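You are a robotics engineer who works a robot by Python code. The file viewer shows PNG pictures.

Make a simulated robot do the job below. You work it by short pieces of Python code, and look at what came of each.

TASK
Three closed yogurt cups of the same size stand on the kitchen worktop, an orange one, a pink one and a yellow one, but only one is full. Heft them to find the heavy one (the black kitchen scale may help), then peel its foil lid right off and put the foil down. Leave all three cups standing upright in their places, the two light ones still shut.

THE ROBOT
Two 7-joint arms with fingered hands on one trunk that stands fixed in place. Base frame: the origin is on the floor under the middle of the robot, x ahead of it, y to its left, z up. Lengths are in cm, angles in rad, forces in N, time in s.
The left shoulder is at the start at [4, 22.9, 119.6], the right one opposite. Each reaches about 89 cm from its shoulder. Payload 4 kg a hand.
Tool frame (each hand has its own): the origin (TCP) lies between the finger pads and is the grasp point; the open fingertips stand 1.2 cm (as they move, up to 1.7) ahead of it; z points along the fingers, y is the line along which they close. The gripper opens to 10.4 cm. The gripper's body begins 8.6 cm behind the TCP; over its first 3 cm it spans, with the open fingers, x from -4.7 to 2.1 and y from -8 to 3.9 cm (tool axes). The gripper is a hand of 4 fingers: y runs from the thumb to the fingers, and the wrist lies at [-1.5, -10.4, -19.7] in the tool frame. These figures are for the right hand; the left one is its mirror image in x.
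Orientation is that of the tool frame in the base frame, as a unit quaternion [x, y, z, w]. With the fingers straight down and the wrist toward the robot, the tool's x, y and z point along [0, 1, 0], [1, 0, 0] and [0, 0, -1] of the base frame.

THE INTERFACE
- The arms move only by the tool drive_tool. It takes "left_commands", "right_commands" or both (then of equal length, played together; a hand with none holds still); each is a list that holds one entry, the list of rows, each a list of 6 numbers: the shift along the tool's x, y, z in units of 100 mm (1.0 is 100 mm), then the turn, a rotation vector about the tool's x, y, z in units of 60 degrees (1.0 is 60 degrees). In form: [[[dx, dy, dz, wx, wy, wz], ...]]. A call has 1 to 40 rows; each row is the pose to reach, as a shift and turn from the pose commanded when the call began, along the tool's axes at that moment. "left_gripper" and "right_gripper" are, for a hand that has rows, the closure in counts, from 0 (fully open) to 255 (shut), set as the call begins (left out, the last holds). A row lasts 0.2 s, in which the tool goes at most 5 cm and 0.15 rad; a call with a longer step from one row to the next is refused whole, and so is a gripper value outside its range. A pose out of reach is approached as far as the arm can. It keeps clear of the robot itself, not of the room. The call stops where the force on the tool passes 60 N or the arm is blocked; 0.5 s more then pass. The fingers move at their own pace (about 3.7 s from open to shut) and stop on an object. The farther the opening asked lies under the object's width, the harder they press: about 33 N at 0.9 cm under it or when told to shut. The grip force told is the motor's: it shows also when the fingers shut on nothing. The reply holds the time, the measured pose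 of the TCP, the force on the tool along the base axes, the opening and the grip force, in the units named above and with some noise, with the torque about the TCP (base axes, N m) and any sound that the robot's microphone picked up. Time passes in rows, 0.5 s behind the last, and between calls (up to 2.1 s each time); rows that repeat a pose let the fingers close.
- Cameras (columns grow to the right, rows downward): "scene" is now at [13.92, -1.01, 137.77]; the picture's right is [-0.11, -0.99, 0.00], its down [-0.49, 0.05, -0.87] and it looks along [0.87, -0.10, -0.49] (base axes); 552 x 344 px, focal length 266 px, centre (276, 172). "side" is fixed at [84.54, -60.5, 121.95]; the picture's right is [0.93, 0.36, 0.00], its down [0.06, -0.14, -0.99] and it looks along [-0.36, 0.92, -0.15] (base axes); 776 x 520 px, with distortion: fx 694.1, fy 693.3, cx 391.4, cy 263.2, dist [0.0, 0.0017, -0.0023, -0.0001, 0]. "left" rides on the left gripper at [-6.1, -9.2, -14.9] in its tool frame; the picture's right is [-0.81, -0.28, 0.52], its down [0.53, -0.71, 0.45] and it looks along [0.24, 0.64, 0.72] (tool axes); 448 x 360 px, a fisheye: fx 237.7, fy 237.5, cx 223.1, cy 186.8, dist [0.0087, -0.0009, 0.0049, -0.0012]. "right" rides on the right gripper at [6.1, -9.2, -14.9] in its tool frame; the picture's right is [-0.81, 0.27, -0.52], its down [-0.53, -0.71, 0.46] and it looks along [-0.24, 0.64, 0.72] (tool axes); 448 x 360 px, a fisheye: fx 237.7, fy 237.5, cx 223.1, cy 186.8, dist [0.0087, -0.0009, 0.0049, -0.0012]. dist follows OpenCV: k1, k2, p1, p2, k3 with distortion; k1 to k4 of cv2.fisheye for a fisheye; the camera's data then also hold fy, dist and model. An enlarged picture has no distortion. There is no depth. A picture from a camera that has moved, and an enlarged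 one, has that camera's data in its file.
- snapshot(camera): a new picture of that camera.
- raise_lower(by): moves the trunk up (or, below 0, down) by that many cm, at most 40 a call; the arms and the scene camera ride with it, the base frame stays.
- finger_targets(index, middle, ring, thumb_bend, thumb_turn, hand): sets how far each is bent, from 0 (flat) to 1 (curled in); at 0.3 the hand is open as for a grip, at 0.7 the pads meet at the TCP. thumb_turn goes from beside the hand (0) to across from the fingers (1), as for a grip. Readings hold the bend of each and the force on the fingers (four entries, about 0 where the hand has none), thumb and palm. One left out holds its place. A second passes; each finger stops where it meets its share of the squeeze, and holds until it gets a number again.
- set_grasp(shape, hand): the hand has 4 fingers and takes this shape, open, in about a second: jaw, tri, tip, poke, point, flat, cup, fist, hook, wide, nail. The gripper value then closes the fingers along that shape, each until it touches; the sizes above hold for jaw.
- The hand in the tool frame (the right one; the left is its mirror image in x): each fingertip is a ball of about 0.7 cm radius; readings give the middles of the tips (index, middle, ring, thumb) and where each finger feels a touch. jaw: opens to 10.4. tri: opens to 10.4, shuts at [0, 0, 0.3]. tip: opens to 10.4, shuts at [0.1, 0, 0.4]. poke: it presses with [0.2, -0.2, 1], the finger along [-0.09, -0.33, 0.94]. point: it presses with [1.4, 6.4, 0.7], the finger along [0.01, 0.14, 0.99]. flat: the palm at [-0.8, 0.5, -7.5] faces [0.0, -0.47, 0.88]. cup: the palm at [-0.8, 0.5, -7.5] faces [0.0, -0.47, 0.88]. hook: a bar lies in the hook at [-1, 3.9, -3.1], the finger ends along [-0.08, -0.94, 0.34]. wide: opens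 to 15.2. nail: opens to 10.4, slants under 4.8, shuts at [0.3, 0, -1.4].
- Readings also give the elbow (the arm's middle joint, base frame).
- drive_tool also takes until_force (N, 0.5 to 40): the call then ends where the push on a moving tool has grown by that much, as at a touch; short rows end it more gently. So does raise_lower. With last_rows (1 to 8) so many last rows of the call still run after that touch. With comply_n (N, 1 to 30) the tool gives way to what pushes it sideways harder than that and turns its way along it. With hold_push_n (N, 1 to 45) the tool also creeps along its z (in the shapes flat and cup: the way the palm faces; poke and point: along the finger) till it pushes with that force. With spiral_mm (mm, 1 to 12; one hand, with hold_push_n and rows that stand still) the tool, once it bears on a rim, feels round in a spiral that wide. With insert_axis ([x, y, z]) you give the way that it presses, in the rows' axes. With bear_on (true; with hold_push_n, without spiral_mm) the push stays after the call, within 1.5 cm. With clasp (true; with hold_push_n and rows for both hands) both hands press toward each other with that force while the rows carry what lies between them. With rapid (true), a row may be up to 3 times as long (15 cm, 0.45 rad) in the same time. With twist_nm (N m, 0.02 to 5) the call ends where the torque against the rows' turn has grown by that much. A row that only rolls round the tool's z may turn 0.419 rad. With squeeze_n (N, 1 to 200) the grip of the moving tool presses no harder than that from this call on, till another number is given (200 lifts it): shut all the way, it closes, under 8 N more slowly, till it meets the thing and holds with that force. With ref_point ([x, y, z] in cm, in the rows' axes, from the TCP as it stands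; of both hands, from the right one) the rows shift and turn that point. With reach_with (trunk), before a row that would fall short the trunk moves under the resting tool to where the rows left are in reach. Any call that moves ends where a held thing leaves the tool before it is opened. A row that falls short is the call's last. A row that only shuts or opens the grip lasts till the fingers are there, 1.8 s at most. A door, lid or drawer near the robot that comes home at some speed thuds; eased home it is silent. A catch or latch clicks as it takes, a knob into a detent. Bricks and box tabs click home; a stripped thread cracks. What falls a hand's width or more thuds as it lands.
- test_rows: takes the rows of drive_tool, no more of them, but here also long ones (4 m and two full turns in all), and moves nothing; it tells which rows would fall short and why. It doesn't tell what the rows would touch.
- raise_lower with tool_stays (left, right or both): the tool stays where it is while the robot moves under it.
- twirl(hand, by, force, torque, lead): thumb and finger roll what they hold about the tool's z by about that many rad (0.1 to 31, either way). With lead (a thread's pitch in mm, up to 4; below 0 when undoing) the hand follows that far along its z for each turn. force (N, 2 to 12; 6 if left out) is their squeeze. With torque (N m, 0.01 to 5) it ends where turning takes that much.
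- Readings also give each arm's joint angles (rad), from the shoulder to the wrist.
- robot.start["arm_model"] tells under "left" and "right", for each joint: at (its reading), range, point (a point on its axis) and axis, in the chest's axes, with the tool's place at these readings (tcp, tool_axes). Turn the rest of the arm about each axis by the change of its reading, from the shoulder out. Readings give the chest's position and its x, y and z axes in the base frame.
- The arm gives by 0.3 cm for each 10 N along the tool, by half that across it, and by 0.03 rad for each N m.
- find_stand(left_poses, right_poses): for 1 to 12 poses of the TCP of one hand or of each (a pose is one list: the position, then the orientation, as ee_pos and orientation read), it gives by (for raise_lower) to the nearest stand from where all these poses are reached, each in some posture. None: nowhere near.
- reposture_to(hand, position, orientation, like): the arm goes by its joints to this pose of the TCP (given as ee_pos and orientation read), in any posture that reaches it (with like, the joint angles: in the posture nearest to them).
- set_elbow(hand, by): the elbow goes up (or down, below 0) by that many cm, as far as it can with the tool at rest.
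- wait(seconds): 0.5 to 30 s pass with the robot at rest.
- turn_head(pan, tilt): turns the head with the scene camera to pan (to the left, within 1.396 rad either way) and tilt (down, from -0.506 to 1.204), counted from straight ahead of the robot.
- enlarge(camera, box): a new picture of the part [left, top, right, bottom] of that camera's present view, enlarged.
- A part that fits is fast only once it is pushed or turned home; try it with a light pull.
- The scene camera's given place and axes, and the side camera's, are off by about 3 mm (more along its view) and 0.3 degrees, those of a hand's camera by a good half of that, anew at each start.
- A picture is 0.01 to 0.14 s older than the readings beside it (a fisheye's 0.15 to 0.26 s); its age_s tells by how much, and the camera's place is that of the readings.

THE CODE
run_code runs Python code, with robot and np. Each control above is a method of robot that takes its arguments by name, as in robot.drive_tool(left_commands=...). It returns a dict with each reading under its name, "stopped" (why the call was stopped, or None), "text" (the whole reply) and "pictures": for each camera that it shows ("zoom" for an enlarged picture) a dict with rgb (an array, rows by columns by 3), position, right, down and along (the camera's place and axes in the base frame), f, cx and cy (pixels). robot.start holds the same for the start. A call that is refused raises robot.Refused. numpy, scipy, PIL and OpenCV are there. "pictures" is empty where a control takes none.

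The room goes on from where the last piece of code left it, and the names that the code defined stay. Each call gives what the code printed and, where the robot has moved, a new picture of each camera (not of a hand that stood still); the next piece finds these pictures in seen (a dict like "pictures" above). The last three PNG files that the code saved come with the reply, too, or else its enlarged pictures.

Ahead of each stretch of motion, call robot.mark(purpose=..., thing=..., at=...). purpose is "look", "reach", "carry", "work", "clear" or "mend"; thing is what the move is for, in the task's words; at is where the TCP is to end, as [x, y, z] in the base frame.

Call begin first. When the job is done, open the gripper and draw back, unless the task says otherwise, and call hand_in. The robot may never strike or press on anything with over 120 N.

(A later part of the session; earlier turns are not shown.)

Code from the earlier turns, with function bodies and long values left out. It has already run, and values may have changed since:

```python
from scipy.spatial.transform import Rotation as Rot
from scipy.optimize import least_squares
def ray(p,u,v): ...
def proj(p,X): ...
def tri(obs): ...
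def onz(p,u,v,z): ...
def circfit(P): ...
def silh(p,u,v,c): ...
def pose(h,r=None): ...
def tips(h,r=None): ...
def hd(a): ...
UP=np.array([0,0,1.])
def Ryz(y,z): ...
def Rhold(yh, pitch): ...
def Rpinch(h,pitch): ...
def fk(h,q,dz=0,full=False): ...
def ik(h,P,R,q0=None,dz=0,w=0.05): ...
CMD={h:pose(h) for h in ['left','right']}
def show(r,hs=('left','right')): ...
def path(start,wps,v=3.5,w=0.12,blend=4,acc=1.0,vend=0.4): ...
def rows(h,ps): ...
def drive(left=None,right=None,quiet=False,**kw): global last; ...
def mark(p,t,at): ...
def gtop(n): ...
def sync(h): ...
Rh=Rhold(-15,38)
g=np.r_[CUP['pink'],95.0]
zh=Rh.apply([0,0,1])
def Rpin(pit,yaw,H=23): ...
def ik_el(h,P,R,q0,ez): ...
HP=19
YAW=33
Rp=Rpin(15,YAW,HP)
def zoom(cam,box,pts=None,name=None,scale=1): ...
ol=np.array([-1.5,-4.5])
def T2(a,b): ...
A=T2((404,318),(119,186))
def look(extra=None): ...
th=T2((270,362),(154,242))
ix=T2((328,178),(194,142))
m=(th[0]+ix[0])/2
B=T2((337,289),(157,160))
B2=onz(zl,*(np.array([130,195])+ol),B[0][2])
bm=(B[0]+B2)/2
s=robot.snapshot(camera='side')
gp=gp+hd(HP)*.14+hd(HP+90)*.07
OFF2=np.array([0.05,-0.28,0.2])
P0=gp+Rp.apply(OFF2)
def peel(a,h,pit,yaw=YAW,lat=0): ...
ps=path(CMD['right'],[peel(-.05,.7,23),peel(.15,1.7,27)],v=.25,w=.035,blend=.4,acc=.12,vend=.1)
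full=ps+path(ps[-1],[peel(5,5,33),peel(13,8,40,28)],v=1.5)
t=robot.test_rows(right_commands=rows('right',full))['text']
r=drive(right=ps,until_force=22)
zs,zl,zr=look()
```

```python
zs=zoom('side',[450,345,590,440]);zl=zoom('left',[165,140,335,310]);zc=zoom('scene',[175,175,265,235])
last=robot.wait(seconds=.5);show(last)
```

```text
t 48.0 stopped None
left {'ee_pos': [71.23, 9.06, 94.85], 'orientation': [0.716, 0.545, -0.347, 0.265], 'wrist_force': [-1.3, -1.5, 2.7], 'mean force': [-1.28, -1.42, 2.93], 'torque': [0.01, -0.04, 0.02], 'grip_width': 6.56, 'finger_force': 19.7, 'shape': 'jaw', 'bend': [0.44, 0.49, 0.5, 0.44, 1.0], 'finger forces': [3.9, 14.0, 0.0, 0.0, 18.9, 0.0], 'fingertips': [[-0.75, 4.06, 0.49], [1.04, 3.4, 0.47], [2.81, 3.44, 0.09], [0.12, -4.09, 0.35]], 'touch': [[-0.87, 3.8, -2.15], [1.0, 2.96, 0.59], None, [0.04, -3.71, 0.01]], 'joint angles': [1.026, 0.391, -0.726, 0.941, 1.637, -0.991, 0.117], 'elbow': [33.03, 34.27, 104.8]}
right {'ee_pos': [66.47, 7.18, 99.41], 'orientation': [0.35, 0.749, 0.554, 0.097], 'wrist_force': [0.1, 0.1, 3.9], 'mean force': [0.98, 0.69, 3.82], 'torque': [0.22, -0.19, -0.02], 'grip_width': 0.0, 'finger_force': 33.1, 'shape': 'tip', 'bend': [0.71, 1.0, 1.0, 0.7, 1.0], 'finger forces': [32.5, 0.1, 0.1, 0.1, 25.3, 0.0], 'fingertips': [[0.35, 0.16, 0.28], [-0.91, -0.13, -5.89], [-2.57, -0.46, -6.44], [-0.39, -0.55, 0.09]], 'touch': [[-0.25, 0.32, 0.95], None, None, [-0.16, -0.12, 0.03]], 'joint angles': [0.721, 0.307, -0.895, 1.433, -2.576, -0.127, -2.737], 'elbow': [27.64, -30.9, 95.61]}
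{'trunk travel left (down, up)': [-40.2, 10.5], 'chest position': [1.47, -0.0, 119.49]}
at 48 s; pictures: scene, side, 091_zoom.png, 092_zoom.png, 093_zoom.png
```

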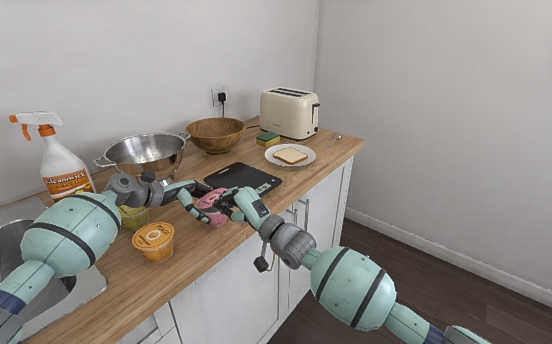

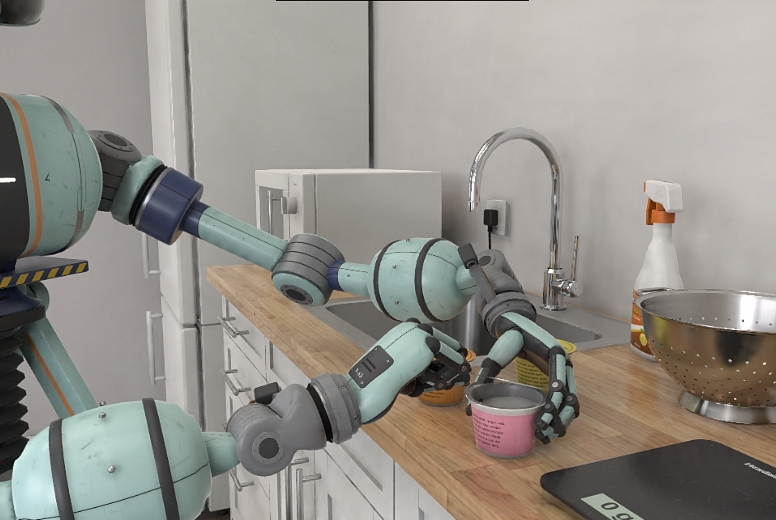

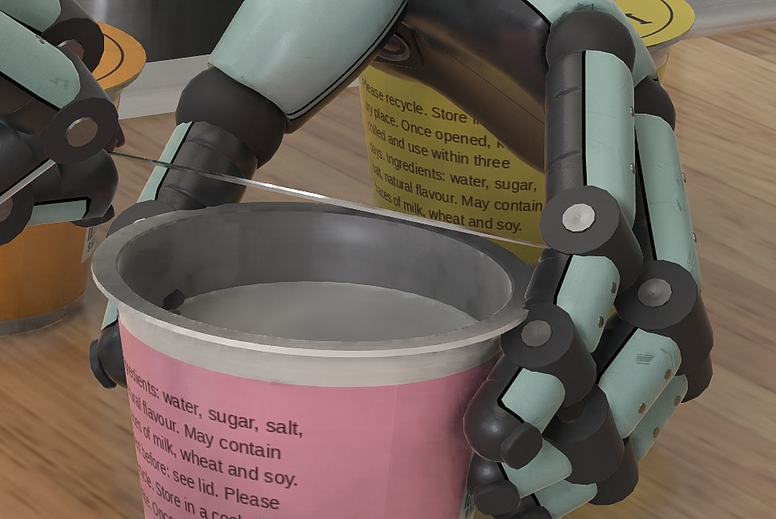

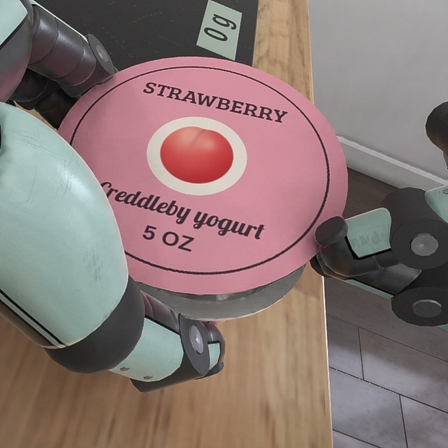

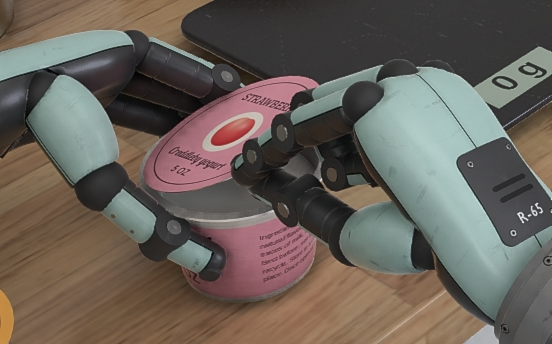

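```python
def fitdisc(obs,c0,n0,cen=(),R0=4.27):
    def basis(n):
        u=np.cross(n,[0.1,1,0.05]);u/=np.linalg.norm(u);return u,np.cross(n,u)
    n0=np.array(n0,float)/np.linalg.norm(n0);u0,v0=basis(n0);th=np.linspace(0,2*np.pi,3000)
    def geo(x):
        n=n0+x[3]*u0+x[4]*v0;n/=np.linalg.norm(n);u,v=basis(n);return n,x[:3]+R0*(np.outer(np.cos(th),u)+np.outer(np.sin(th),v))
    def f(x):
        n,Cc=geo(x);res=[]
        for p,uvs in obs:
            for uv in uvs:
                o,d=ray(p,*uv);res.append(np.linalg.norm(np.cross(Cc-o,d),axis=1).min())
        for p,uv in cen:
            o,d=ray(p,*uv);res+=list(np.cross(x[:3]-o,d))
        return res
    s=least_squares(f,np.r_[c0,0,0],diff_step=None,x_scale=[1,1,1,.2,.2]);n,Cc=geo(s.x)
    return s.x[:3],n,Cc,np.abs(s.fun).max()
c,n,Cc,e=fitdisc([(zl,[(200,57),(349,185),(200,292),(57,132),(300,90),(300,268)]),(zs,[(112,150),(300,192),(540,246)]),(zc,[(143,180),(290,76),(180,193),(215,98)])],[70.7,9.3,98.5],[.2,.3,1],[(zl,(197,155)),(zc,(231,132))])
print(c,n,e,'tilt',np.degrees(np.arccos(n[2])),'lowest',Cc[Cc[:,2].argmin()],'far',Cc[(Cc@hd(HP)).argmax()],'near',Cc[(Cc@hd(HP)).argmin()])
p,R=pose('right');print('in tool',R.inv().apply(c-p),R.inv().apply(n))
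```

```text
[71.007  8.98  98.619] [0.082 0.341 0.937] 0.2964078053642898 tilt 20.512551842672167 lowest [71.938 12.87  97.122] far [75.05  10.119 97.851] near [66.962  7.846 99.385]
in tool [-2.394  1.434  4.082] [ 0.382  0.923 -0.041]
at 48 s; pictures: none, as the robot has not moved
```

```python
ps=path(CMD['right'],[peel(.2,3.2,25),peel(-.6,5.2,22)],v=.5,w=.035,blend=.8,acc=.15,vend=.15)
t=robot.test_rows(right_commands=rows('right',ps))['text'];print(len(ps),t)
assert 'every row is in reach' in t
mark('work','foil lid (peel it right off)',ps[-1][0])
r=drive(right=ps,squeeze_n=14,until_force=14);show(r,['left']);print(ps[-1][0],tips('right'))
zs=zoom('side',[430,320,590,440]);zl=zoom('left',[165,110,365,310]);zc=zoom('scene',[175,170,265,235])
```

```text
11 every row is in reach
right fingertips at the last pose, as now bent (base frame): [[65.8, 7.4, 102.6], [63.1, 1.9, 104.0], [63.9, 0.4, 103.6], [66.0, 6.7, 101.9]]
t 50.4 stopped None
right {'ee_pos': [65.96, 6.84, 102.43], 'orientation': [0.329, 0.741, 0.574, 0.117], 'wrist_force': [-0.2, -0.1, -0.3], 'torque': [0.0, -0.01, 0.03], 'grip_width': 0.0, 'finger_force': 14.1, 'shape': 'tip', 'bend': [0.72, 1.0, 1.0, 0.69, 1.0], 'finger forces': [14.3, 0.0, 0.0, 0.0, 14.3, 0.0], 'fingertips': [[0.19, 0.17, 0.17], [-0.91, -0.13, -5.89], [-2.57, -0.46, -6.44], [-0.45, -0.64, 0.17]], 'touch': [[-0.1, -0.17, 0.25], None, None, [-0.06, -0.29, 0.23]], 'joint angles': [0.721, 0.318, -0.871, 1.491, -2.585, -0.133, -2.754], 'elbow': [27.21, -31.48, 95.46]}
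{"right joints allow a turn about the tool's z of": [0.524, -1.396], 'trunk travel left (down, up)': [-40.2, 10.5], 'chest position': [1.53, 0.01, 119.49]}
t 50.4 stopped None
left {'ee_pos': [71.38, 8.97, 94.74], 'orientation': [0.716, 0.545, -0.346, 0.266], 'wrist_force': [0.5, -0.8, 2.7], 'torque': [-0.02, -0.11, -0.02], 'grip_width': 6.57, 'finger_force': 19.9, 'shape': 'jaw', 'bend': [0.44, 0.49, 0.5, 0.45, 0.99], 'finger forces': [4.7, 13.5, 0.0, 0.0, 18.1, 0.0], 'fingertips': [[-0.75, 4.06, 0.49], [1.22, 3.4, 0.41], [2.81, 3.44, 0.09], [-0.07, -3.99, 0.27]], 'touch': [[-0.89, 3.78, -2.02], [1.08, 3.04, 0.44], None, [0.0, -3.71, -0.08]], 'joint angles': [1.026, 0.389, -0.723, 0.939, 1.639, -0.991, 0.112], 'elbow': [33.03, 34.27, 104.8]}
{"right joints allow a turn about the tool's z of": [0.524, -1.396], 'trunk travel left (down, up)': [-40.2, 10.5], 'chest position': [1.53, 0.01, 119.49]}
[ 65.965   7.026 102.329] [[ 65.97    7.111 102.573]
 [ 63.358   1.703 103.973]
 [ 64.194   0.205 103.501]
 [ 66.168   6.612 101.691]]
at 50 s; pictures: scene, right, side, 098_zoom.png, 099_zoom.png, 100_zoom.png
```

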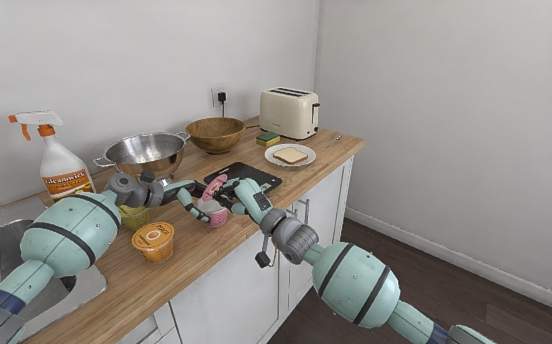

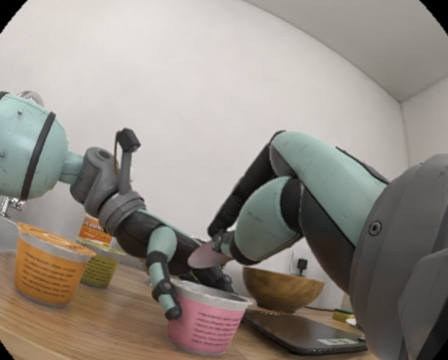

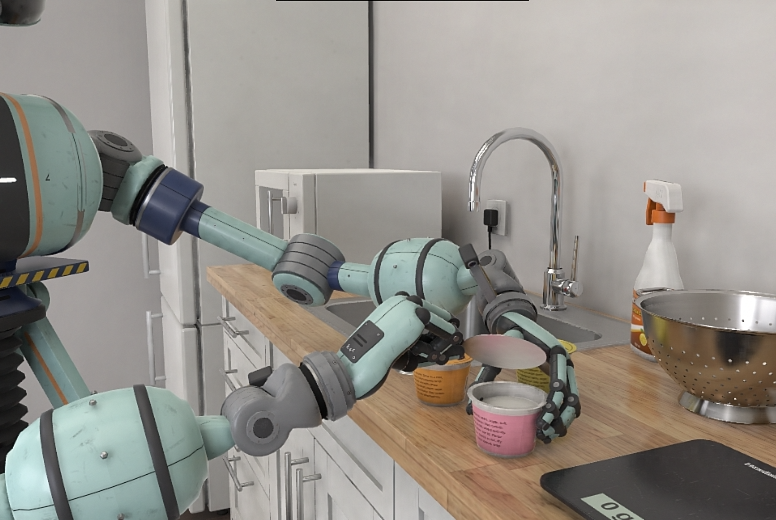

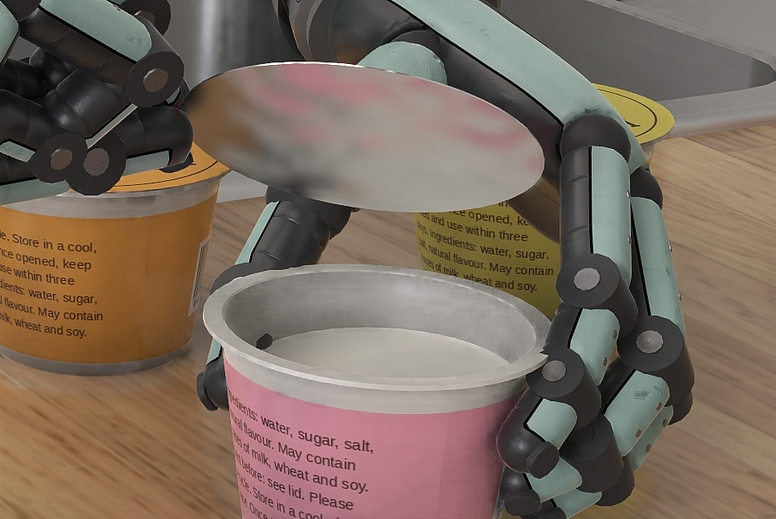

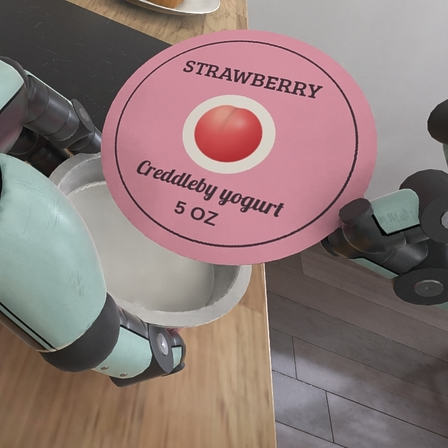

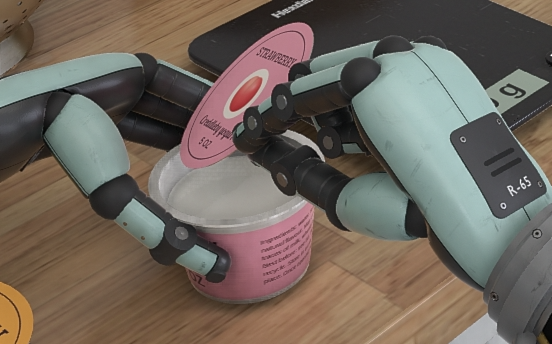

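```python
c,n,Cc,e=fitdisc([(zl,[(243,30),(378,138),(240,265),(101,145),(335,62),(140,230)]),(zs,[(290,61),(545,160),(430,212),(230,171)]),(zc,[(181,155),(303,21),(195,169),(231,62),(314,40)])],[70.5,9,101],[0,.6,.8],[(zl,(228,133)),(zc,(246,94))])
print(c,n,e,'tilt',np.degrees(np.arccos(n[2])),'lowest',Cc[Cc[:,2].argmin()])
p,R=pose('right');cT=R.inv().apply(c+[.15,-.15,-.15]-p);nT=R.inv().apply(n);CT=R.inv().apply(Cc[::50]+[.15,-.15,-.15]-p);print('in tool',cT,nT)
# worktop edge and present cup places
sc=seen['scene'];ZT=91.25
lc=robot.snapshot(camera='left')['pictures']['left']
E=np.array([onz(zl,268,300,ZT),onz(zl,276,445,ZT),onz(zl,247,5,ZT),onz(sc,170,295,ZT),onz(sc,250,232,ZT)])
N=np.array([.702,.712,0]);Sx=np.array([.712,-.702,0]);print(E,E@N)
zc2=zoom('scene',[100,175,260,285]);zs2=zoom('side',[385,320,595,470])
```

```text
[ 70.715   7.98  101.902] [-0.094  0.617  0.781] 0.3401742631353768 tilt 38.62340643756457 lowest [70.216 11.278 99.236]
in tool [-3.233  1.227  3.68 ] [0.614 0.769 0.18 ]
[[ 67.419   0.436  91.25 ]
 [ 62.394   5.543  91.25 ]
 [102.984 -34.62   91.25 ]
 [ 49.675  15.759  91.25 ]
 [ 66.004  -0.286  91.25 ]] [47.638 47.747 47.645 46.092 46.131]
at 50 s; pictures: 103_zoom.png, 104_zoom.png
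```

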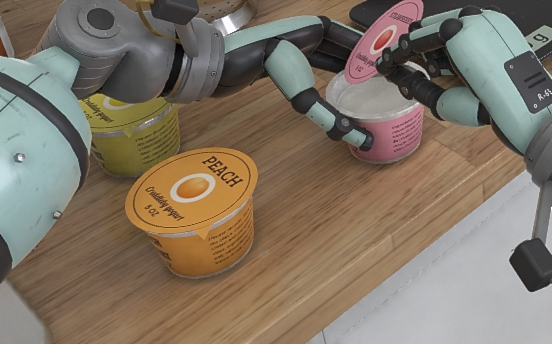

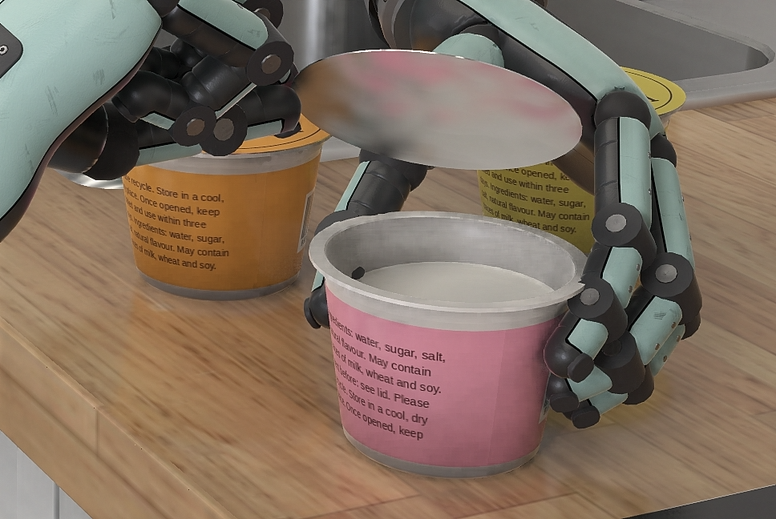

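```python
ZT=91.15;EDGE=47.7
OC=np.array([60.15,20.2,0]);PC=np.array([70.95,8.9,0])
SP=np.array([[.19,.17,.17,.75],[-.45,-.64,.17,.8],[-.45,-1.3,.6,.45],[-.3,-.95,-1.65,1.05],[-.1,-2.5,-4.3,1.1],[0,-3.2,-7,1.6],[0,-4,-10,2],[-2.57,-.46,-6.44,.9],[-2.6,-.7,-4.5,1.1],[-2.8,1,-3.1,1.2],[-3,2.3,-8.3,1.1],[-3,0,-11,1.8],[-1.5,-5,-13,3.5],[-1.5,-10.4,-19.7,4.5],[6.1,-9.2,-14.9,2]])
def clear(P,R):
    X=P+R.apply(SP[:,:3]);dn=EDGE-X@N;dz=X[:,2]-ZT
    d=np.hypot(np.maximum(dn,0),np.maximum(dz,0))-SP[:,3]
    Lc=P+R.apply(CT);out=[]
    for cc in (OC,PC):
        rr=np.linalg.norm((Lc-cc)[:,:2],axis=1);h=Lc[:,2]-ZT
        wall=np.hypot(np.maximum(rr-(2.95+.14*np.minimum(h,5.85)),0),np.maximum(h-5.85,0));fl=np.hypot(np.maximum(rr-4.27,0),h-5.85)
        out.append(min(wall.min(),fl.min()))
    tabo=np.linalg.norm(Lc-(OC+hd(-155)*5.2+[0,0,96.8]),axis=1).min()
    return np.array([d.min(),d.argmin(),*out,tabo,Lc[:,2].min()-ZT]).round(2)
R0=CMD['right'][1];n0=R0.apply(nT);print('lid heading',np.degrees(np.arctan2(*R0.apply(cT)[1::-1])))
def Rput(tilt,roll,dyaw):
    h0=np.degrees(np.arctan2(*R0.apply(cT)[1::-1]))
    nt=UP+np.tan(np.radians(tilt))*hd(h0)+np.tan(np.radians(roll))*hd(h0+90);nt/=np.linalg.norm(nt)
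    ax=np.cross(n0,nt);return Rot.from_rotvec(UP*np.radians(dyaw))*Rot.from_rotvec(ax/np.linalg.norm(ax)*np.arcsin(np.linalg.norm(ax)))*R0
mid=(OC+PC)/2
def putpose(R,depth,h,ds=0):
    cxy=mid+N*(EDGE+depth-mid@N)+Sx*ds;P=cxy-R.apply(cT);P[2]=ZT+h-R.apply(CT)[:,2].min();return (P,R)
for dyaw in [0,10,20]:
    Rq=Rput(14,3,dyaw)
    ps=path(CMD['right'],[putpose(Rq,2.5,7.5,1),putpose(Rq,2.5,1.2),putpose(Rq,5.6,0.1)],v=2,w=.1,blend=2.5,acc=.5,vend=.15)
    print(dyaw,len(ps),ps[-1][0],Rq.as_matrix().T.round(2).tolist(),robot.test_rows(right_commands=rows('right',ps))['text'])
    print(np.array([clear(*a) for a in ps])[-8:]);print(np.array([clear(*a) for a in ps]).min(0))
    q,e,pts=ik('right',*ps[-1]);print(q,e,pts[3],pts[5])
```

```text
lid heading 10.876627140592346
0 16 [58.662 11.557 93.883] [[-0.53, 0.47, 0.71], [0.57, -0.43, 0.7], [0.63, 0.77, -0.04]] right hand would fall short: row 8, 9, 10, 11, 12, 13, 14, 15, 16 (row 8: the arm would meet the robot's body; short by 1.0 cm and 0.105 rad; another posture of the arm reaches the last pose; with reach_with the robot looks for a place from which the rows are in reach)
right fingertips at the last pose, as now bent (base frame): [[58.6, 11.7, 94.2], [55.1, 6.6, 93.5], [55.5, 5.5, 92.2], [58.5, 11.7, 93.2]]
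[[6.54 2.   2.18 0.83 6.32 5.56]
 [4.68 2.   2.32 1.87 5.91 3.67]
 [3.08 2.   2.47 2.13 6.03 2.09]
 [1.92 2.   2.1  1.98 6.3  1.  ]
 [1.47 2.   1.62 1.57 6.47 0.54]
 [1.14 3.   1.31 1.29 6.61 0.3 ]
 [0.89 9.   1.16 1.15 6.72 0.15]
 [0.76 9.   1.11 1.1  6.77 0.1 ]]
[0.76 2.   1.11 0.83 5.91 0.1 ]
[ 0.27  -0.075 -0.634  1.375 -2.461 -0.408 -2.896] 0.0001310232507743717 [ 15.39  -18.505  87.199] [41.022  0.121 86.252]
10 16 [58.874 10.748 93.883] [[-0.6, 0.37, 0.71], [0.63, -0.33, 0.7], [0.49, 0.87, -0.04]] every row is in reach
right fingertips at the last pose, as now bent (base frame): [[58.8, 10.9, 94.2], [56.2, 5.3, 93.5], [56.8, 4.2, 92.2], [58.7, 10.9, 93.2]]
[[6.49 2.   2.13 0.85 6.21 5.41]
 [4.7  2.   2.49 1.85 5.93 3.56]
 [3.15 2.   2.5  2.1  6.1  2.02]
 [1.94 2.   2.1  1.92 6.39 0.97]
 [1.46 2.   1.65 1.52 6.55 0.53]
 [1.18 9.   1.35 1.24 6.7  0.29]
 [0.8  9.   1.19 1.1  6.8  0.15]
 [0.69 9.   1.13 1.05 6.84 0.1 ]]
[0.69 2.   1.13 0.85 5.93 0.1 ]
[ 0.4    0.094 -0.786  1.359 -2.428 -0.415 -2.663] 7.882937253702654e-05 [ 19.325 -23.963  88.588] [43.487 -3.578 86.252]
20 16 [59.222  9.988 93.883] [[-0.65, 0.26, 0.71], [0.68, -0.21, 0.7], [0.33, 0.94, -0.04]] every row is in reach
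right fingertips at the last pose, as now bent (base frame): [[59.1, 10.1, 94.2], [57.6, 4.2, 93.5], [58.3, 3.2, 92.2], [59.0, 10.1, 93.2]]
[[6.74 2.   2.17 0.77 6.24 5.57]
 [4.94 2.   2.55 1.78 5.96 3.68]
 [3.4  2.   2.56 2.05 6.16 2.09]
 [2.11 2.   2.17 1.89 6.47 1.  ]
 [1.47 2.   1.7  1.49 6.64 0.54]
 [0.98 9.   1.39 1.21 6.78 0.3 ]
 [0.63 9.   1.22 1.05 6.89 0.15]
 [0.52 9.   1.17 1.01 6.93 0.1 ]]
[0.52 2.   1.17 0.77 5.96 0.1 ]
[ 0.569  0.225 -0.983  1.289 -2.445 -0.497 -2.377] 0.00018667050561443316 [ 23.718 -28.097  91.662] [46.557 -6.792 86.252]
at 50 s; pictures: scene, side
```

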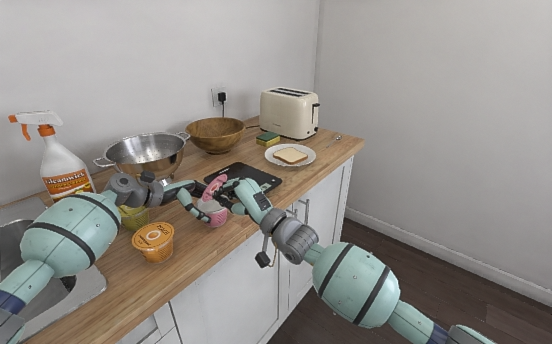

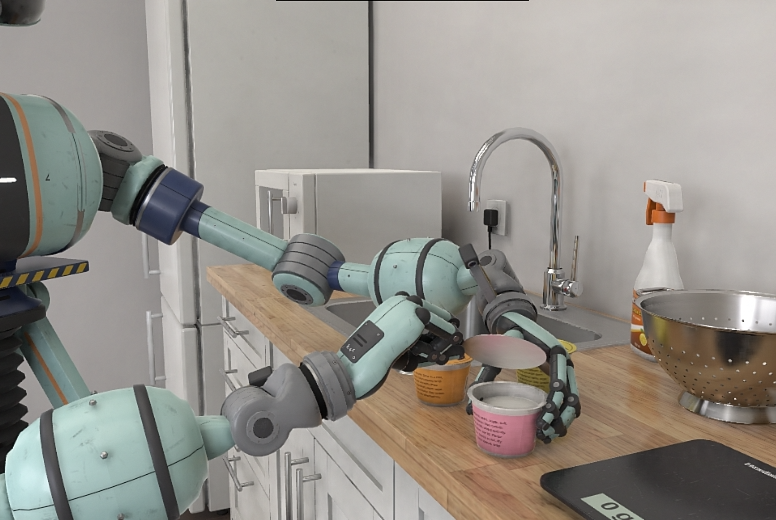

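```python
Lend=np.array([71.,17.5,106.])
mark('clear','pink yogurt cup',Lend)
r=drive(left=[(g-[0,0,.1],Rh)]*7,left_gripper=0)
assert r['left_grip_width']>9.5 and max(r['left_finger forces'])<.5
ps=path(CMD['left'],[(g-6.5*zh+[0,0,1.2],Rh),(Lend,Rh)],v=2.5,acc=.6,blend=3)
t=robot.test_rows(left_commands=rows('left',ps))['text'];print(len(ps),t)
assert 'every row is in reach' in t
r=drive(left=ps);show(r,['right'])
zs=zoom('side',[390,310,610,470]);zc=zoom('scene',[175,170,265,235])
```

```text
t 52.0 stopped None
left {'ee_pos': [71.33, 9.08, 94.82], 'orientation': [0.714, 0.547, -0.347, 0.265], 'wrist_force': [0.9, -0.1, -0.6], 'mean force': [0.07, -0.05, -0.06], 'torque': [-0.01, -0.03, -0.03], 'grip_width': 9.77, 'finger_force': 0.0, 'shape': 'jaw', 'bend': [0.32, 0.3, 0.3, 0.34, 0.97], 'finger forces': [0.1, 0.0, 0.1, 0.2, 0.1, 0.0], 'fingertips': [[-0.55, 5.56, 0.4], [1.11, 5.86, 0.4], [2.82, 6.01, 0.04], [-0.05, -6.0, 0.18]], 'joint angles': [1.03, 0.393, -0.726, 0.944, 1.637, -0.995, 0.122], 'elbow': [33.23, 34.38, 104.51]}
{"left joints allow a turn about the tool's z of": [0.349, -1.222], 'trunk travel left (down, up)': [-40.2, 10.5], 'chest position': [1.57, 0.02, 119.49]}
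11 every row is in reach
left fingertips at the last pose, as now bent (base frame): [[76.3, 15.3, 106.2], [76.9, 16.3, 104.8], [77.3, 17.5, 103.8], [65.2, 18.8, 105.8]]
t 54.8 stopped None
left {'ee_pos': [71.02, 17.39, 106.1], 'orientation': [0.714, 0.547, -0.347, 0.264], 'wrist_force': [0.9, 0.3, 0.5], 'torque': [-0.02, 0.03, -0.04], 'grip_width': 9.8, 'finger_force': 0.0, 'shape': 'jaw', 'bend': [0.31, 0.3, 0.3, 0.34, 0.97], 'finger forces': [0.1, 0.0, 0.1, 0.0, 0.1, 0.0], 'fingertips': [[-0.58, 5.73, 0.3], [1.11, 5.86, 0.4], [2.82, 6.01, 0.04], [-0.05, -6.0, 0.18]], 'joint angles': [1.18, 0.543, -0.693, 0.983, 1.712, -1.187, 0.194], 'elbow': [33.05, 38.83, 110.2]}
{"left joints allow a turn about the tool's z of": [0.524, -1.222], 'trunk travel left (down, up)': [-40.2, 10.5], 'chest position': [1.66, -0.07, 119.7]}
t 54.8 stopped None
right {'ee_pos': [65.95, 6.87, 102.39], 'orientation': [0.331, 0.741, 0.573, 0.118], 'wrist_force': [-0.5, 0.0, 0.7], 'torque': [-0.05, 0.01, 0.0], 'grip_width': 0.0, 'finger_force': 13.8, 'shape': 'tip', 'bend': [0.71, 1.0, 1.0, 0.69, 1.0], 'finger forces': [15.6, 0.0, 0.1, 0.0, 15.6, 0.0], 'fingertips': [[0.23, 0.12, 0.35], [-0.91, -0.13, -5.89], [-2.57, -0.46, -6.44], [-0.23, -0.68, 0.24]], 'touch': [[0.01, -0.24, 0.32], None, None, [0.05, -0.31, 0.2]], 'joint angles': [0.719, 0.318, -0.871, 1.491, -2.585, -0.133, -2.756], 'elbow': [27.2, -31.35, 95.91]}
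{"left joints allow a turn about the tool's z of": [0.524, -1.222], 'trunk travel left (down, up)': [-40.2, 10.5], 'chest position': [1.66, -0.07, 119.7]}
at 55 s; pictures: scene, left, side, 112_zoom.png, 113_zoom.png
```

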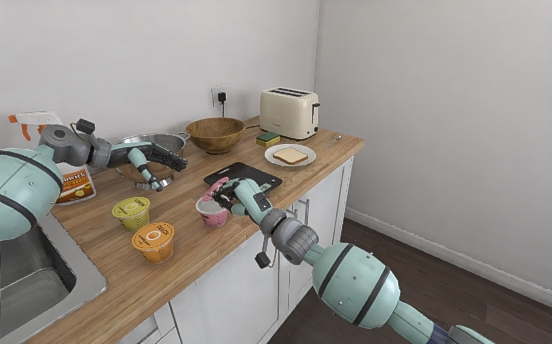

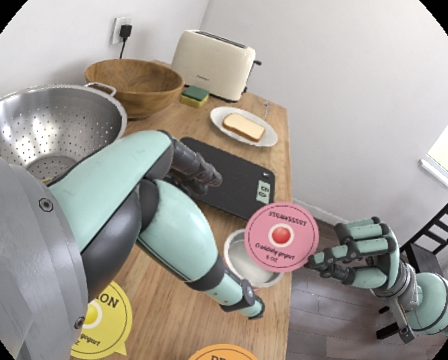

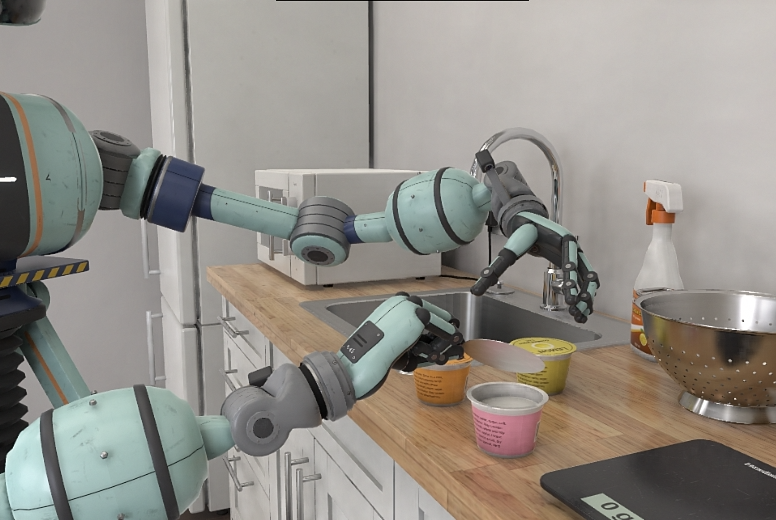

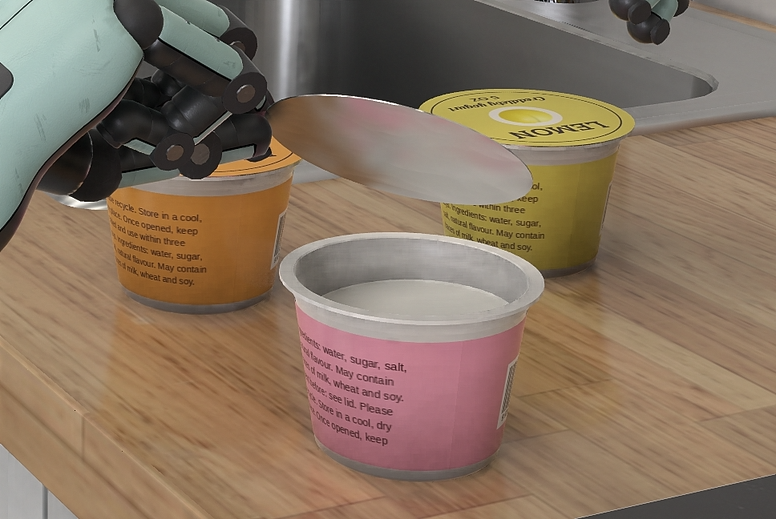

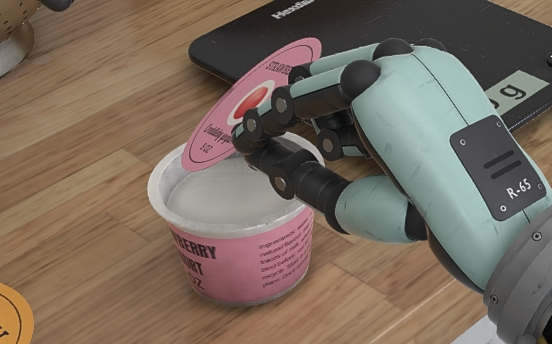

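```python
zl=zoom('left',[215,185,345,315])
```

```text
at 55 s; pictures: 115_zoom.png
```

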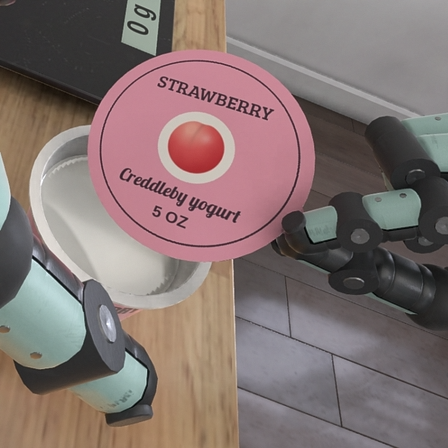

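```python
c,n,Cc,e=fitdisc([(zl,[(195,49),(316,155),(207,262),(88,148),(280,80),(125,232)]),(zs,[(325,94),(533,185),(480,203),(320,159)]),(zc,[(182,160),(312,37),(194,171),(240,74),(322,48)])],[70.5,8,101],[0,.6,.8],[(zl,(197,147)),(zc,(250,101))])
print(c,n,e,'tilt',np.degrees(np.arccos(n[2])),'lowest',Cc[Cc[:,2].argmin()])
p,R=pose('right');cT=R.inv().apply(c+[.15,-.15,-.15]-p);nT=R.inv().apply(n);CT=R.inv().apply(Cc[::50]+[.15,-.15,-.15]-p);print('in tool',cT,nT)
c2,n2,_,e2=fitdisc([(zl,[(29,190),(85,124),(150,309),(210,266)]),(zs,[(279,268),(545,285),(400,233),(420,322)]),(zc,[(147,195),(222,233),(300,203)])],[70.9,9,97.2],[0,0,1]);print('cup',c2,n2,e2)
PC=np.r_[c2[:2]+[.15,-.15],0];mid=(OC+PC)/2
R0=CMD['right'][1];n0=R0.apply(nT);print('lid heading',np.degrees(np.arctan2(*R0.apply(cT)[1::-1])))
Rq=Rput(16,5,18)
ps=path(CMD['right'],[putpose(Rq,2.8,8,.5),putpose(Rq,2.8,1.6),putpose(Rq,5.7,0.3)],v=2,w=.1,blend=2.5,acc=.5,vend=.15)
back=path(ps[-1],[(ps[-1][0]-hd(60)*4,Rq),(ps[-1][0]+[-3,-14,8],Rq)])
print(len(ps),ps[-1][0],Rq.as_matrix().T.round(2).tolist(),robot.test_rows(right_commands=rows('right',ps+back))['text'])
print(np.array([clear(*a) for a in ps]))
```

```text
[ 70.552   7.866 101.64 ] [0.057 0.59  0.805] 0.2740330238293893 tilt 36.355754561379 lowest [70.886 11.288 99.109]
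in tool [-3.235  0.959  3.567] [0.49  0.84  0.232]
cup [70.783  9.008 97.05 ] [0.073 0.048 0.996] 0.2708182659432197
lid heading 9.82524358535219
15 [59.2  10.37 93.97] [[-0.73, 0.32, 0.6], [0.57, -0.2, 0.8], [0.38, 0.92, -0.03]] every row is in reach
right fingertips at the last pose, as now bent (base frame): [[56.1, -3.4, 102.3], [54.4, -9.4, 101.6], [55.2, -10.4, 100.5], [56.0, -3.5, 101.4]]
[[ 9.13  4.    8.21  1.92 14.28  7.77]
 [ 9.06  4.    7.55  1.93 13.51  7.78]
 [ 9.01  4.    6.61  1.96 12.36  7.81]
 [ 8.97  2.    5.45  2.04 10.87  7.87]
 [ 8.88  2.    4.46  2.19  9.44  7.93]
 [ 8.74  2.    3.68  2.27  8.14  7.92]
 [ 8.32  2.    2.98  1.95  7.09  7.53]
 [ 6.71  2.    1.78  0.98  5.92  5.86]
 [ 4.9   2.    2.06  1.62  5.66  4.  ]
 [ 3.34  2.    2.29  1.86  5.87  2.44]
 [ 2.12  2.    1.99  1.7   6.19  1.34]
 [ 1.57  2.    1.59  1.35  6.39  0.83]
 [ 1.28  2.    1.3   1.09  6.56  0.53]
 [ 1.02  9.    1.16  0.97  6.67  0.36]
 [ 0.93  9.    1.11  0.92  6.72  0.3 ]]
at 55 s; pictures: scene, side
```

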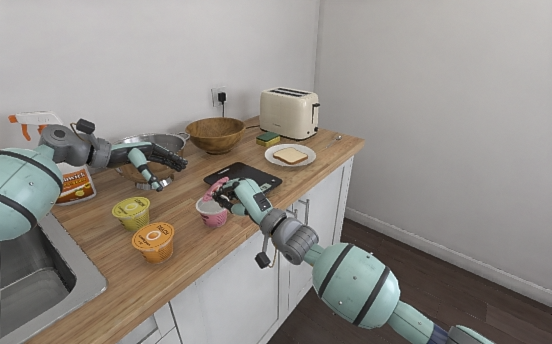

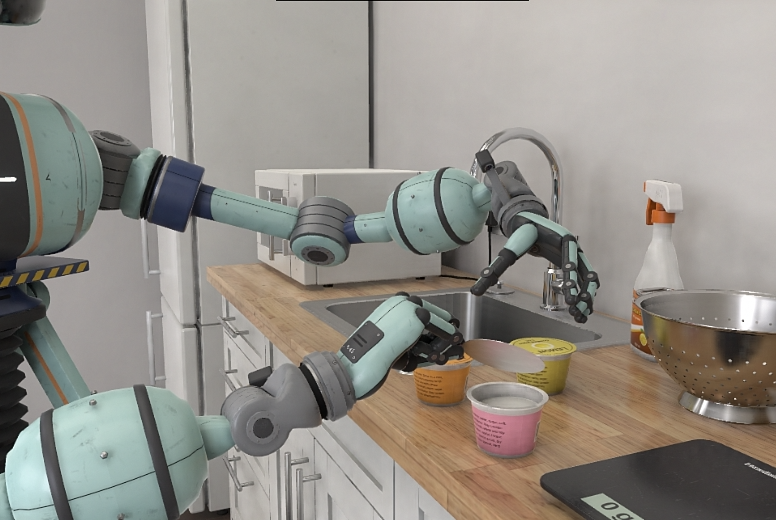

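```python
ps=path(CMD['right'],[putpose(Rq,2.3,8.6,0),putpose(Rq,2.5,2.5),putpose(Rq,3.8,1.1)],v=1.6,w=.08,blend=2.2,acc=.4,vend=.2)
print(np.array([clear(*a) for a in ps]).min(0))
t=robot.test_rows(right_commands=rows('right',ps))['text'];print(len(ps),t)
assert 'every row is in reach' in t
mark('carry','foil lid',putpose(Rq,5.7,0)[0])
r=drive(right=ps);print(ps[-1][0])
zs=zoom('side',[360,335,570,475]);zc=zoom('scene',[125,190,245,280]);zl=zoom('left',[210,250,340,360])
```

```text
[1.86 2.   1.71 1.39 5.52 1.1 ]
16 every row is in reach
right fingertips at the last pose, as now bent (base frame): [[57.7, 9.3, 95.1], [56.0, 3.2, 94.4], [56.8, 2.2, 93.3], [57.6, 9.2, 94.2]]
t 58.2 stopped None
right {'ee_pos': [57.71, 8.98, 94.9], 'orientation': [0.353, 0.626, 0.69, -0.089], 'wrist_force': [0.6, -0.8, 0.1], 'torque': [0.04, -0.05, -0.01], 'grip_width': 0.04, 'finger_force': 14.4, 'shape': 'tip', 'bend': [0.71, 1.0, 1.0, 0.69, 1.0], 'finger forces': [16.1, 0.0, 0.0, 0.0, 15.9, 0.0], 'fingertips': [[0.31, 0.27, 0.31], [-0.91, -0.13, -5.89], [-2.57, -0.46, -6.44], [-0.2, -0.57, 0.21]], 'touch': [[0.06, -0.08, 0.34], None, None, [0.11, -0.22, 0.24]], 'joint angles': [0.506, 0.272, -0.96, 1.415, -2.482, -0.532, -2.527], 'elbow': [22.3, -29.66, 90.8]}
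{"right joints allow a turn about the tool's z of": [0.524, -1.222], 'trunk travel left (down, up)': [-40.2, 10.5], 'chest position': [1.64, -0.08, 119.7]}
[57.866  9.017 94.77 ]
at 58 s; pictures: scene, right, side, 120_zoom.png, 121_zoom.png, 122_zoom.png
```

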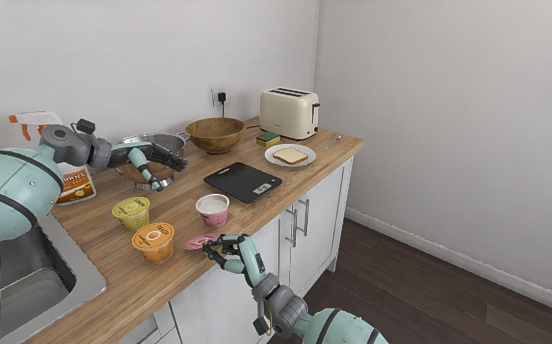

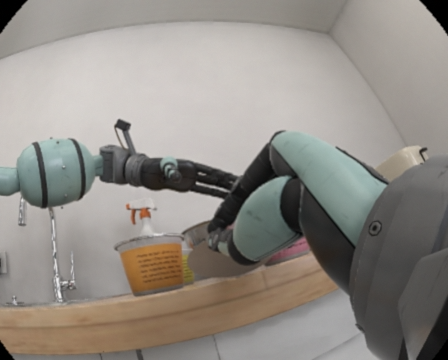

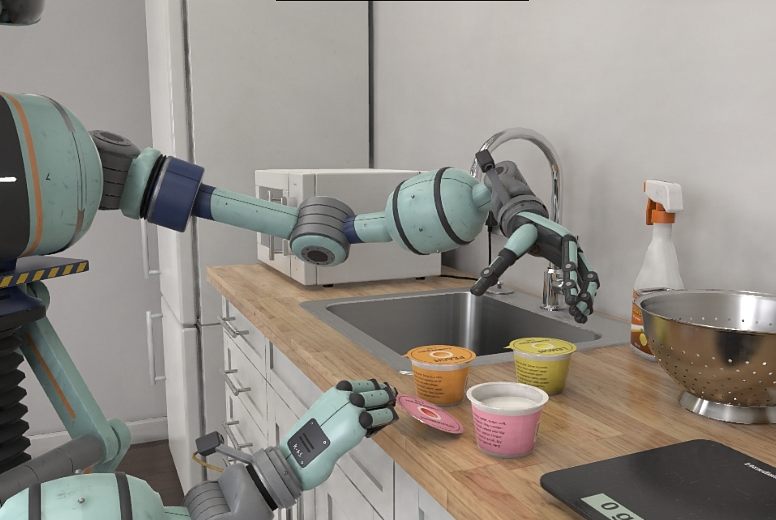

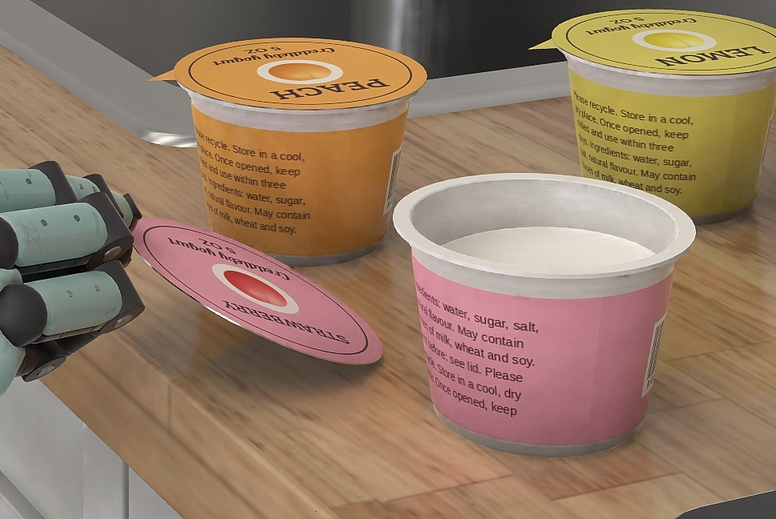

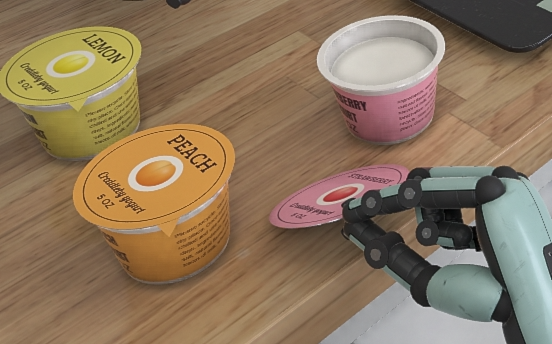

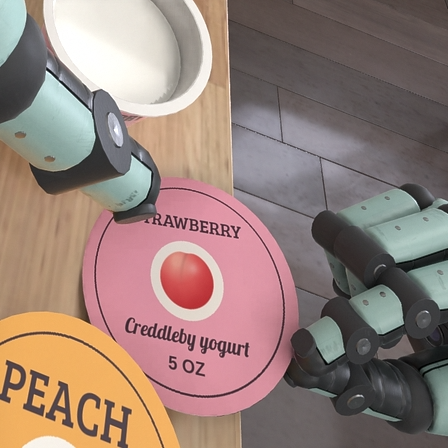

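```python
c,n,Cc,e=fitdisc([(zl,[(180,178),(299,315),(210,416),(82,275),(265,228),(110,360)]),(zs,[(150,218),(383,355),(355,365),(230,320),(280,260)]),(zc,[(268,219),(295,228),(385,165),(320,180)])],[62,11,93.5],[.3,.2,1],[(zl,(187,280)),(zs,(255,290))])
print(c,n,e,'tilt',np.degrees(np.arccos(n[2])),'lowest',Cc[Cc[:,2].argmin()])
p,R=pose('right');cT=R.inv().apply(c+[.15,-.15,-.15]-p);nT=R.inv().apply(n);CT=R.inv().apply(Cc[::50]+[.15,-.15,-.15]-p);print('in tool',cT,nT)
R0=CMD['right'][1];n0=R0.apply(nT)
end=putpose(Rq,6.2,-.15)
ps=path(CMD['right'],[putpose(Rq,5.9,.45),end],v=.8,blend=.6,acc=.3,vend=.1)
cl=np.array([clear(*a) for a in ps]);print(cl,end[0])
assert cl[:,0].min()>.5 and cl[:,2:4].min()>.6
mark('carry','foil lid',end[0])
r=drive(right=ps+[ps[-1]]*2,until_force=4);print(tips('right'))
zs=zoom('side',[360,335,570,475]);zc=zoom('scene',[125,190,245,280]);zr=zoom('right',[150,190,290,330])
```

```text
[61.552 11.05  93.165] [0.356 0.165 0.92 ] 0.4377145323864206 tilt 23.124449922263178 lowest [65.117 12.696 91.488]
in tool [-3.449  0.359  3.338] [0.341 0.904 0.257]
[[ 1.89  2.    1.89  2.07  6.24  0.09]
 [ 1.98  2.    1.58  1.76  6.18  0.18]
 [ 2.05  9.    1.21  1.36  6.15  0.31]
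 [ 1.78  8.    0.96  1.08  6.2   0.37]
 [ 1.38  8.    0.84  0.97  6.34  0.17]
 [ 1.13  8.    0.83  0.97  6.46 -0.07]
 [ 1.04  8.    0.83  0.96  6.51 -0.15]] [59.82  10.885 94.58 ]
t 60.4 stopped None
right {'ee_pos': [59.68, 10.81, 94.77], 'orientation': [0.353, 0.626, 0.69, -0.089], 'wrist_force': [-1.5, 0.1, -0.1], 'mean force': [-0.52, -0.14, 0.53], 'torque': [0.0, 0.03, -0.04], 'grip_width': 0.03, 'finger_force': 14.4, 'shape': 'tip', 'bend': [0.71, 1.0, 1.0, 0.69, 1.0], 'finger forces': [15.7, 0.1, 0.1, 0.0, 15.5, 0.0], 'fingertips': [[0.31, 0.27, 0.31], [-0.91, -0.13, -5.89], [-2.57, -0.46, -6.44], [-0.18, -0.76, 0.21]], 'touch': [[0.15, -0.14, 0.32], None, None, [0.19, -0.24, 0.24]], 'joint angles': [0.586, 0.223, -1.021, 1.306, -2.423, -0.572, -2.543], 'elbow': [24.34, -28.12, 91.92]}
{"right joints allow a turn about the tool's z of": [0.524, -1.396], 'trunk travel left (down, up)': [-40.2, 10.5], 'chest position': [1.65, -0.08, 119.65]}
[[59.721 11.142 95.162]
 [58.064  5.09  94.313]
 [58.891  4.118 93.073]
 [59.462 11.1   94.047]]
at 60 s; pictures: scene, right, side, 125_zoom.png, 126_zoom.png, 127_zoom.png
```

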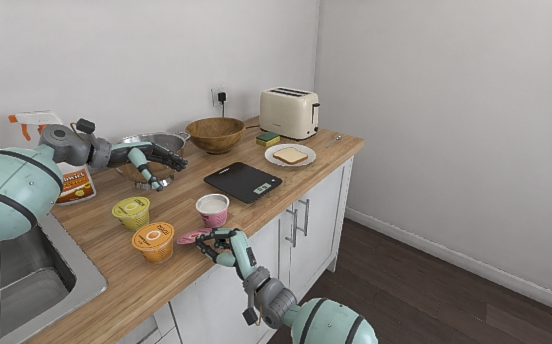

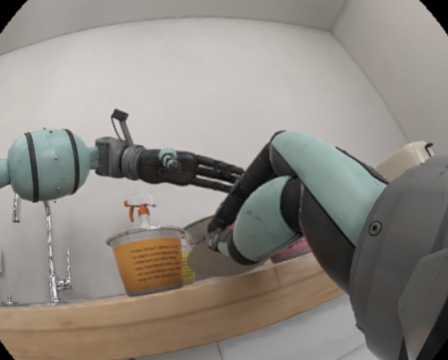

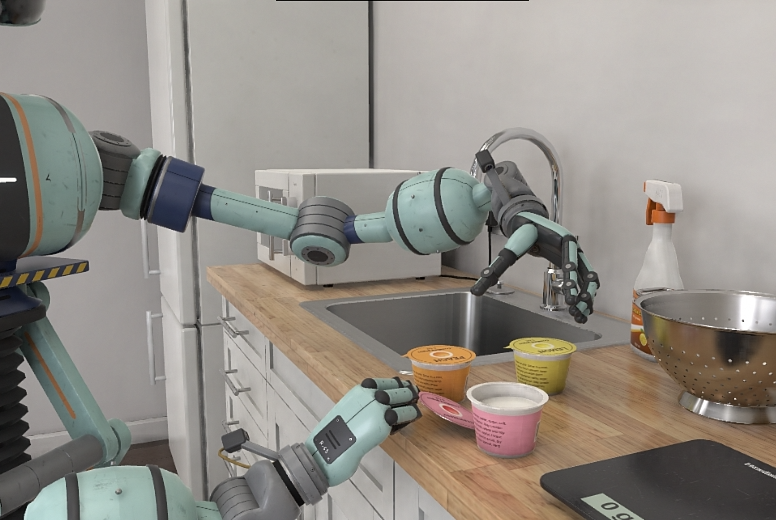

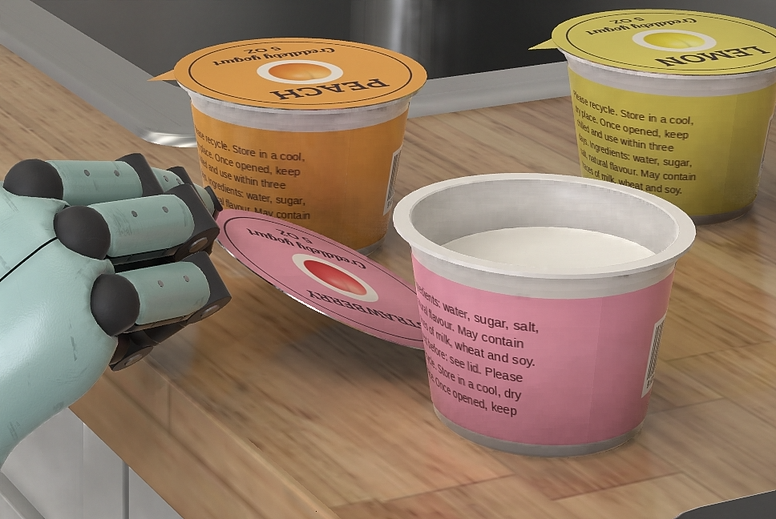

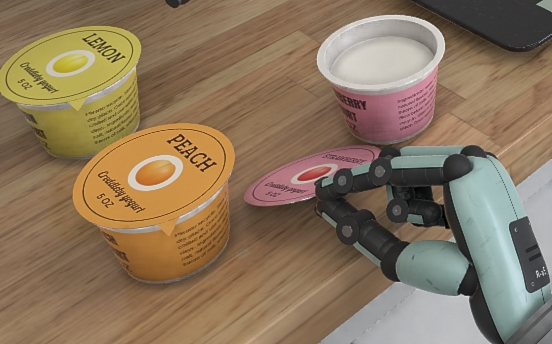

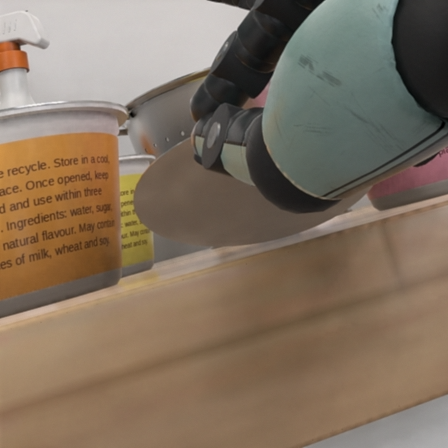

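```python
e2=(end[0]+[0,0,-.5]-hd(28)*.15,Rq)
mark('clear','foil lid',e2[0])
ps=path(CMD['right'],[e2],v=.2,acc=.15,vend=.1)
r=drive(right=ps+[e2]*2,right_gripper=200);print(tips('right'))
zs=zoom('side',[360,335,570,475]);zc=zoom('scene',[125,190,245,280]);zl=zoom('left',[210,250,340,360])
```

```text
t 61.8 stopped None
right {'ee_pos': [59.54, 10.8, 94.2], 'orientation': [0.352, 0.627, 0.689, -0.088], 'wrist_force': [-0.4, -0.3, -0.4], 'mean force': [0.04, -0.03, 0.34], 'torque': [0.03, 0.0, -0.01], 'grip_width': 2.07, 'finger_force': 0.1, 'shape': 'tip', 'bend': [0.61, 0.95, 0.96, 0.62, 1.0], 'finger forces': [0.0, 0.1, 0.1, 0.1, 0.1, 0.1], 'fingertips': [[0.07, 1.75, 0.39], [-0.84, -0.58, -5.04], [-2.54, -0.74, -5.57], [-0.02, -2.01, 0.31]], 'joint angles': [0.585, 0.223, -1.028, 1.29, -2.428, -0.588, -2.538], 'elbow': [24.3, -28.18, 91.97]}
{"right joints allow a turn about the tool's z of": [0.524, -1.396], 'trunk travel left (down, up)': [-40.2, 10.5], 'chest position': [1.65, -0.07, 119.65]}
[[60.62  10.837 95.633]
 [57.943  5.977 93.408]
 [58.906  4.973 92.286]
 [58.539 11.478 92.564]]
at 62 s; pictures: scene, right, side, 130_zoom.png, 131_zoom.png, 132_zoom.png
```

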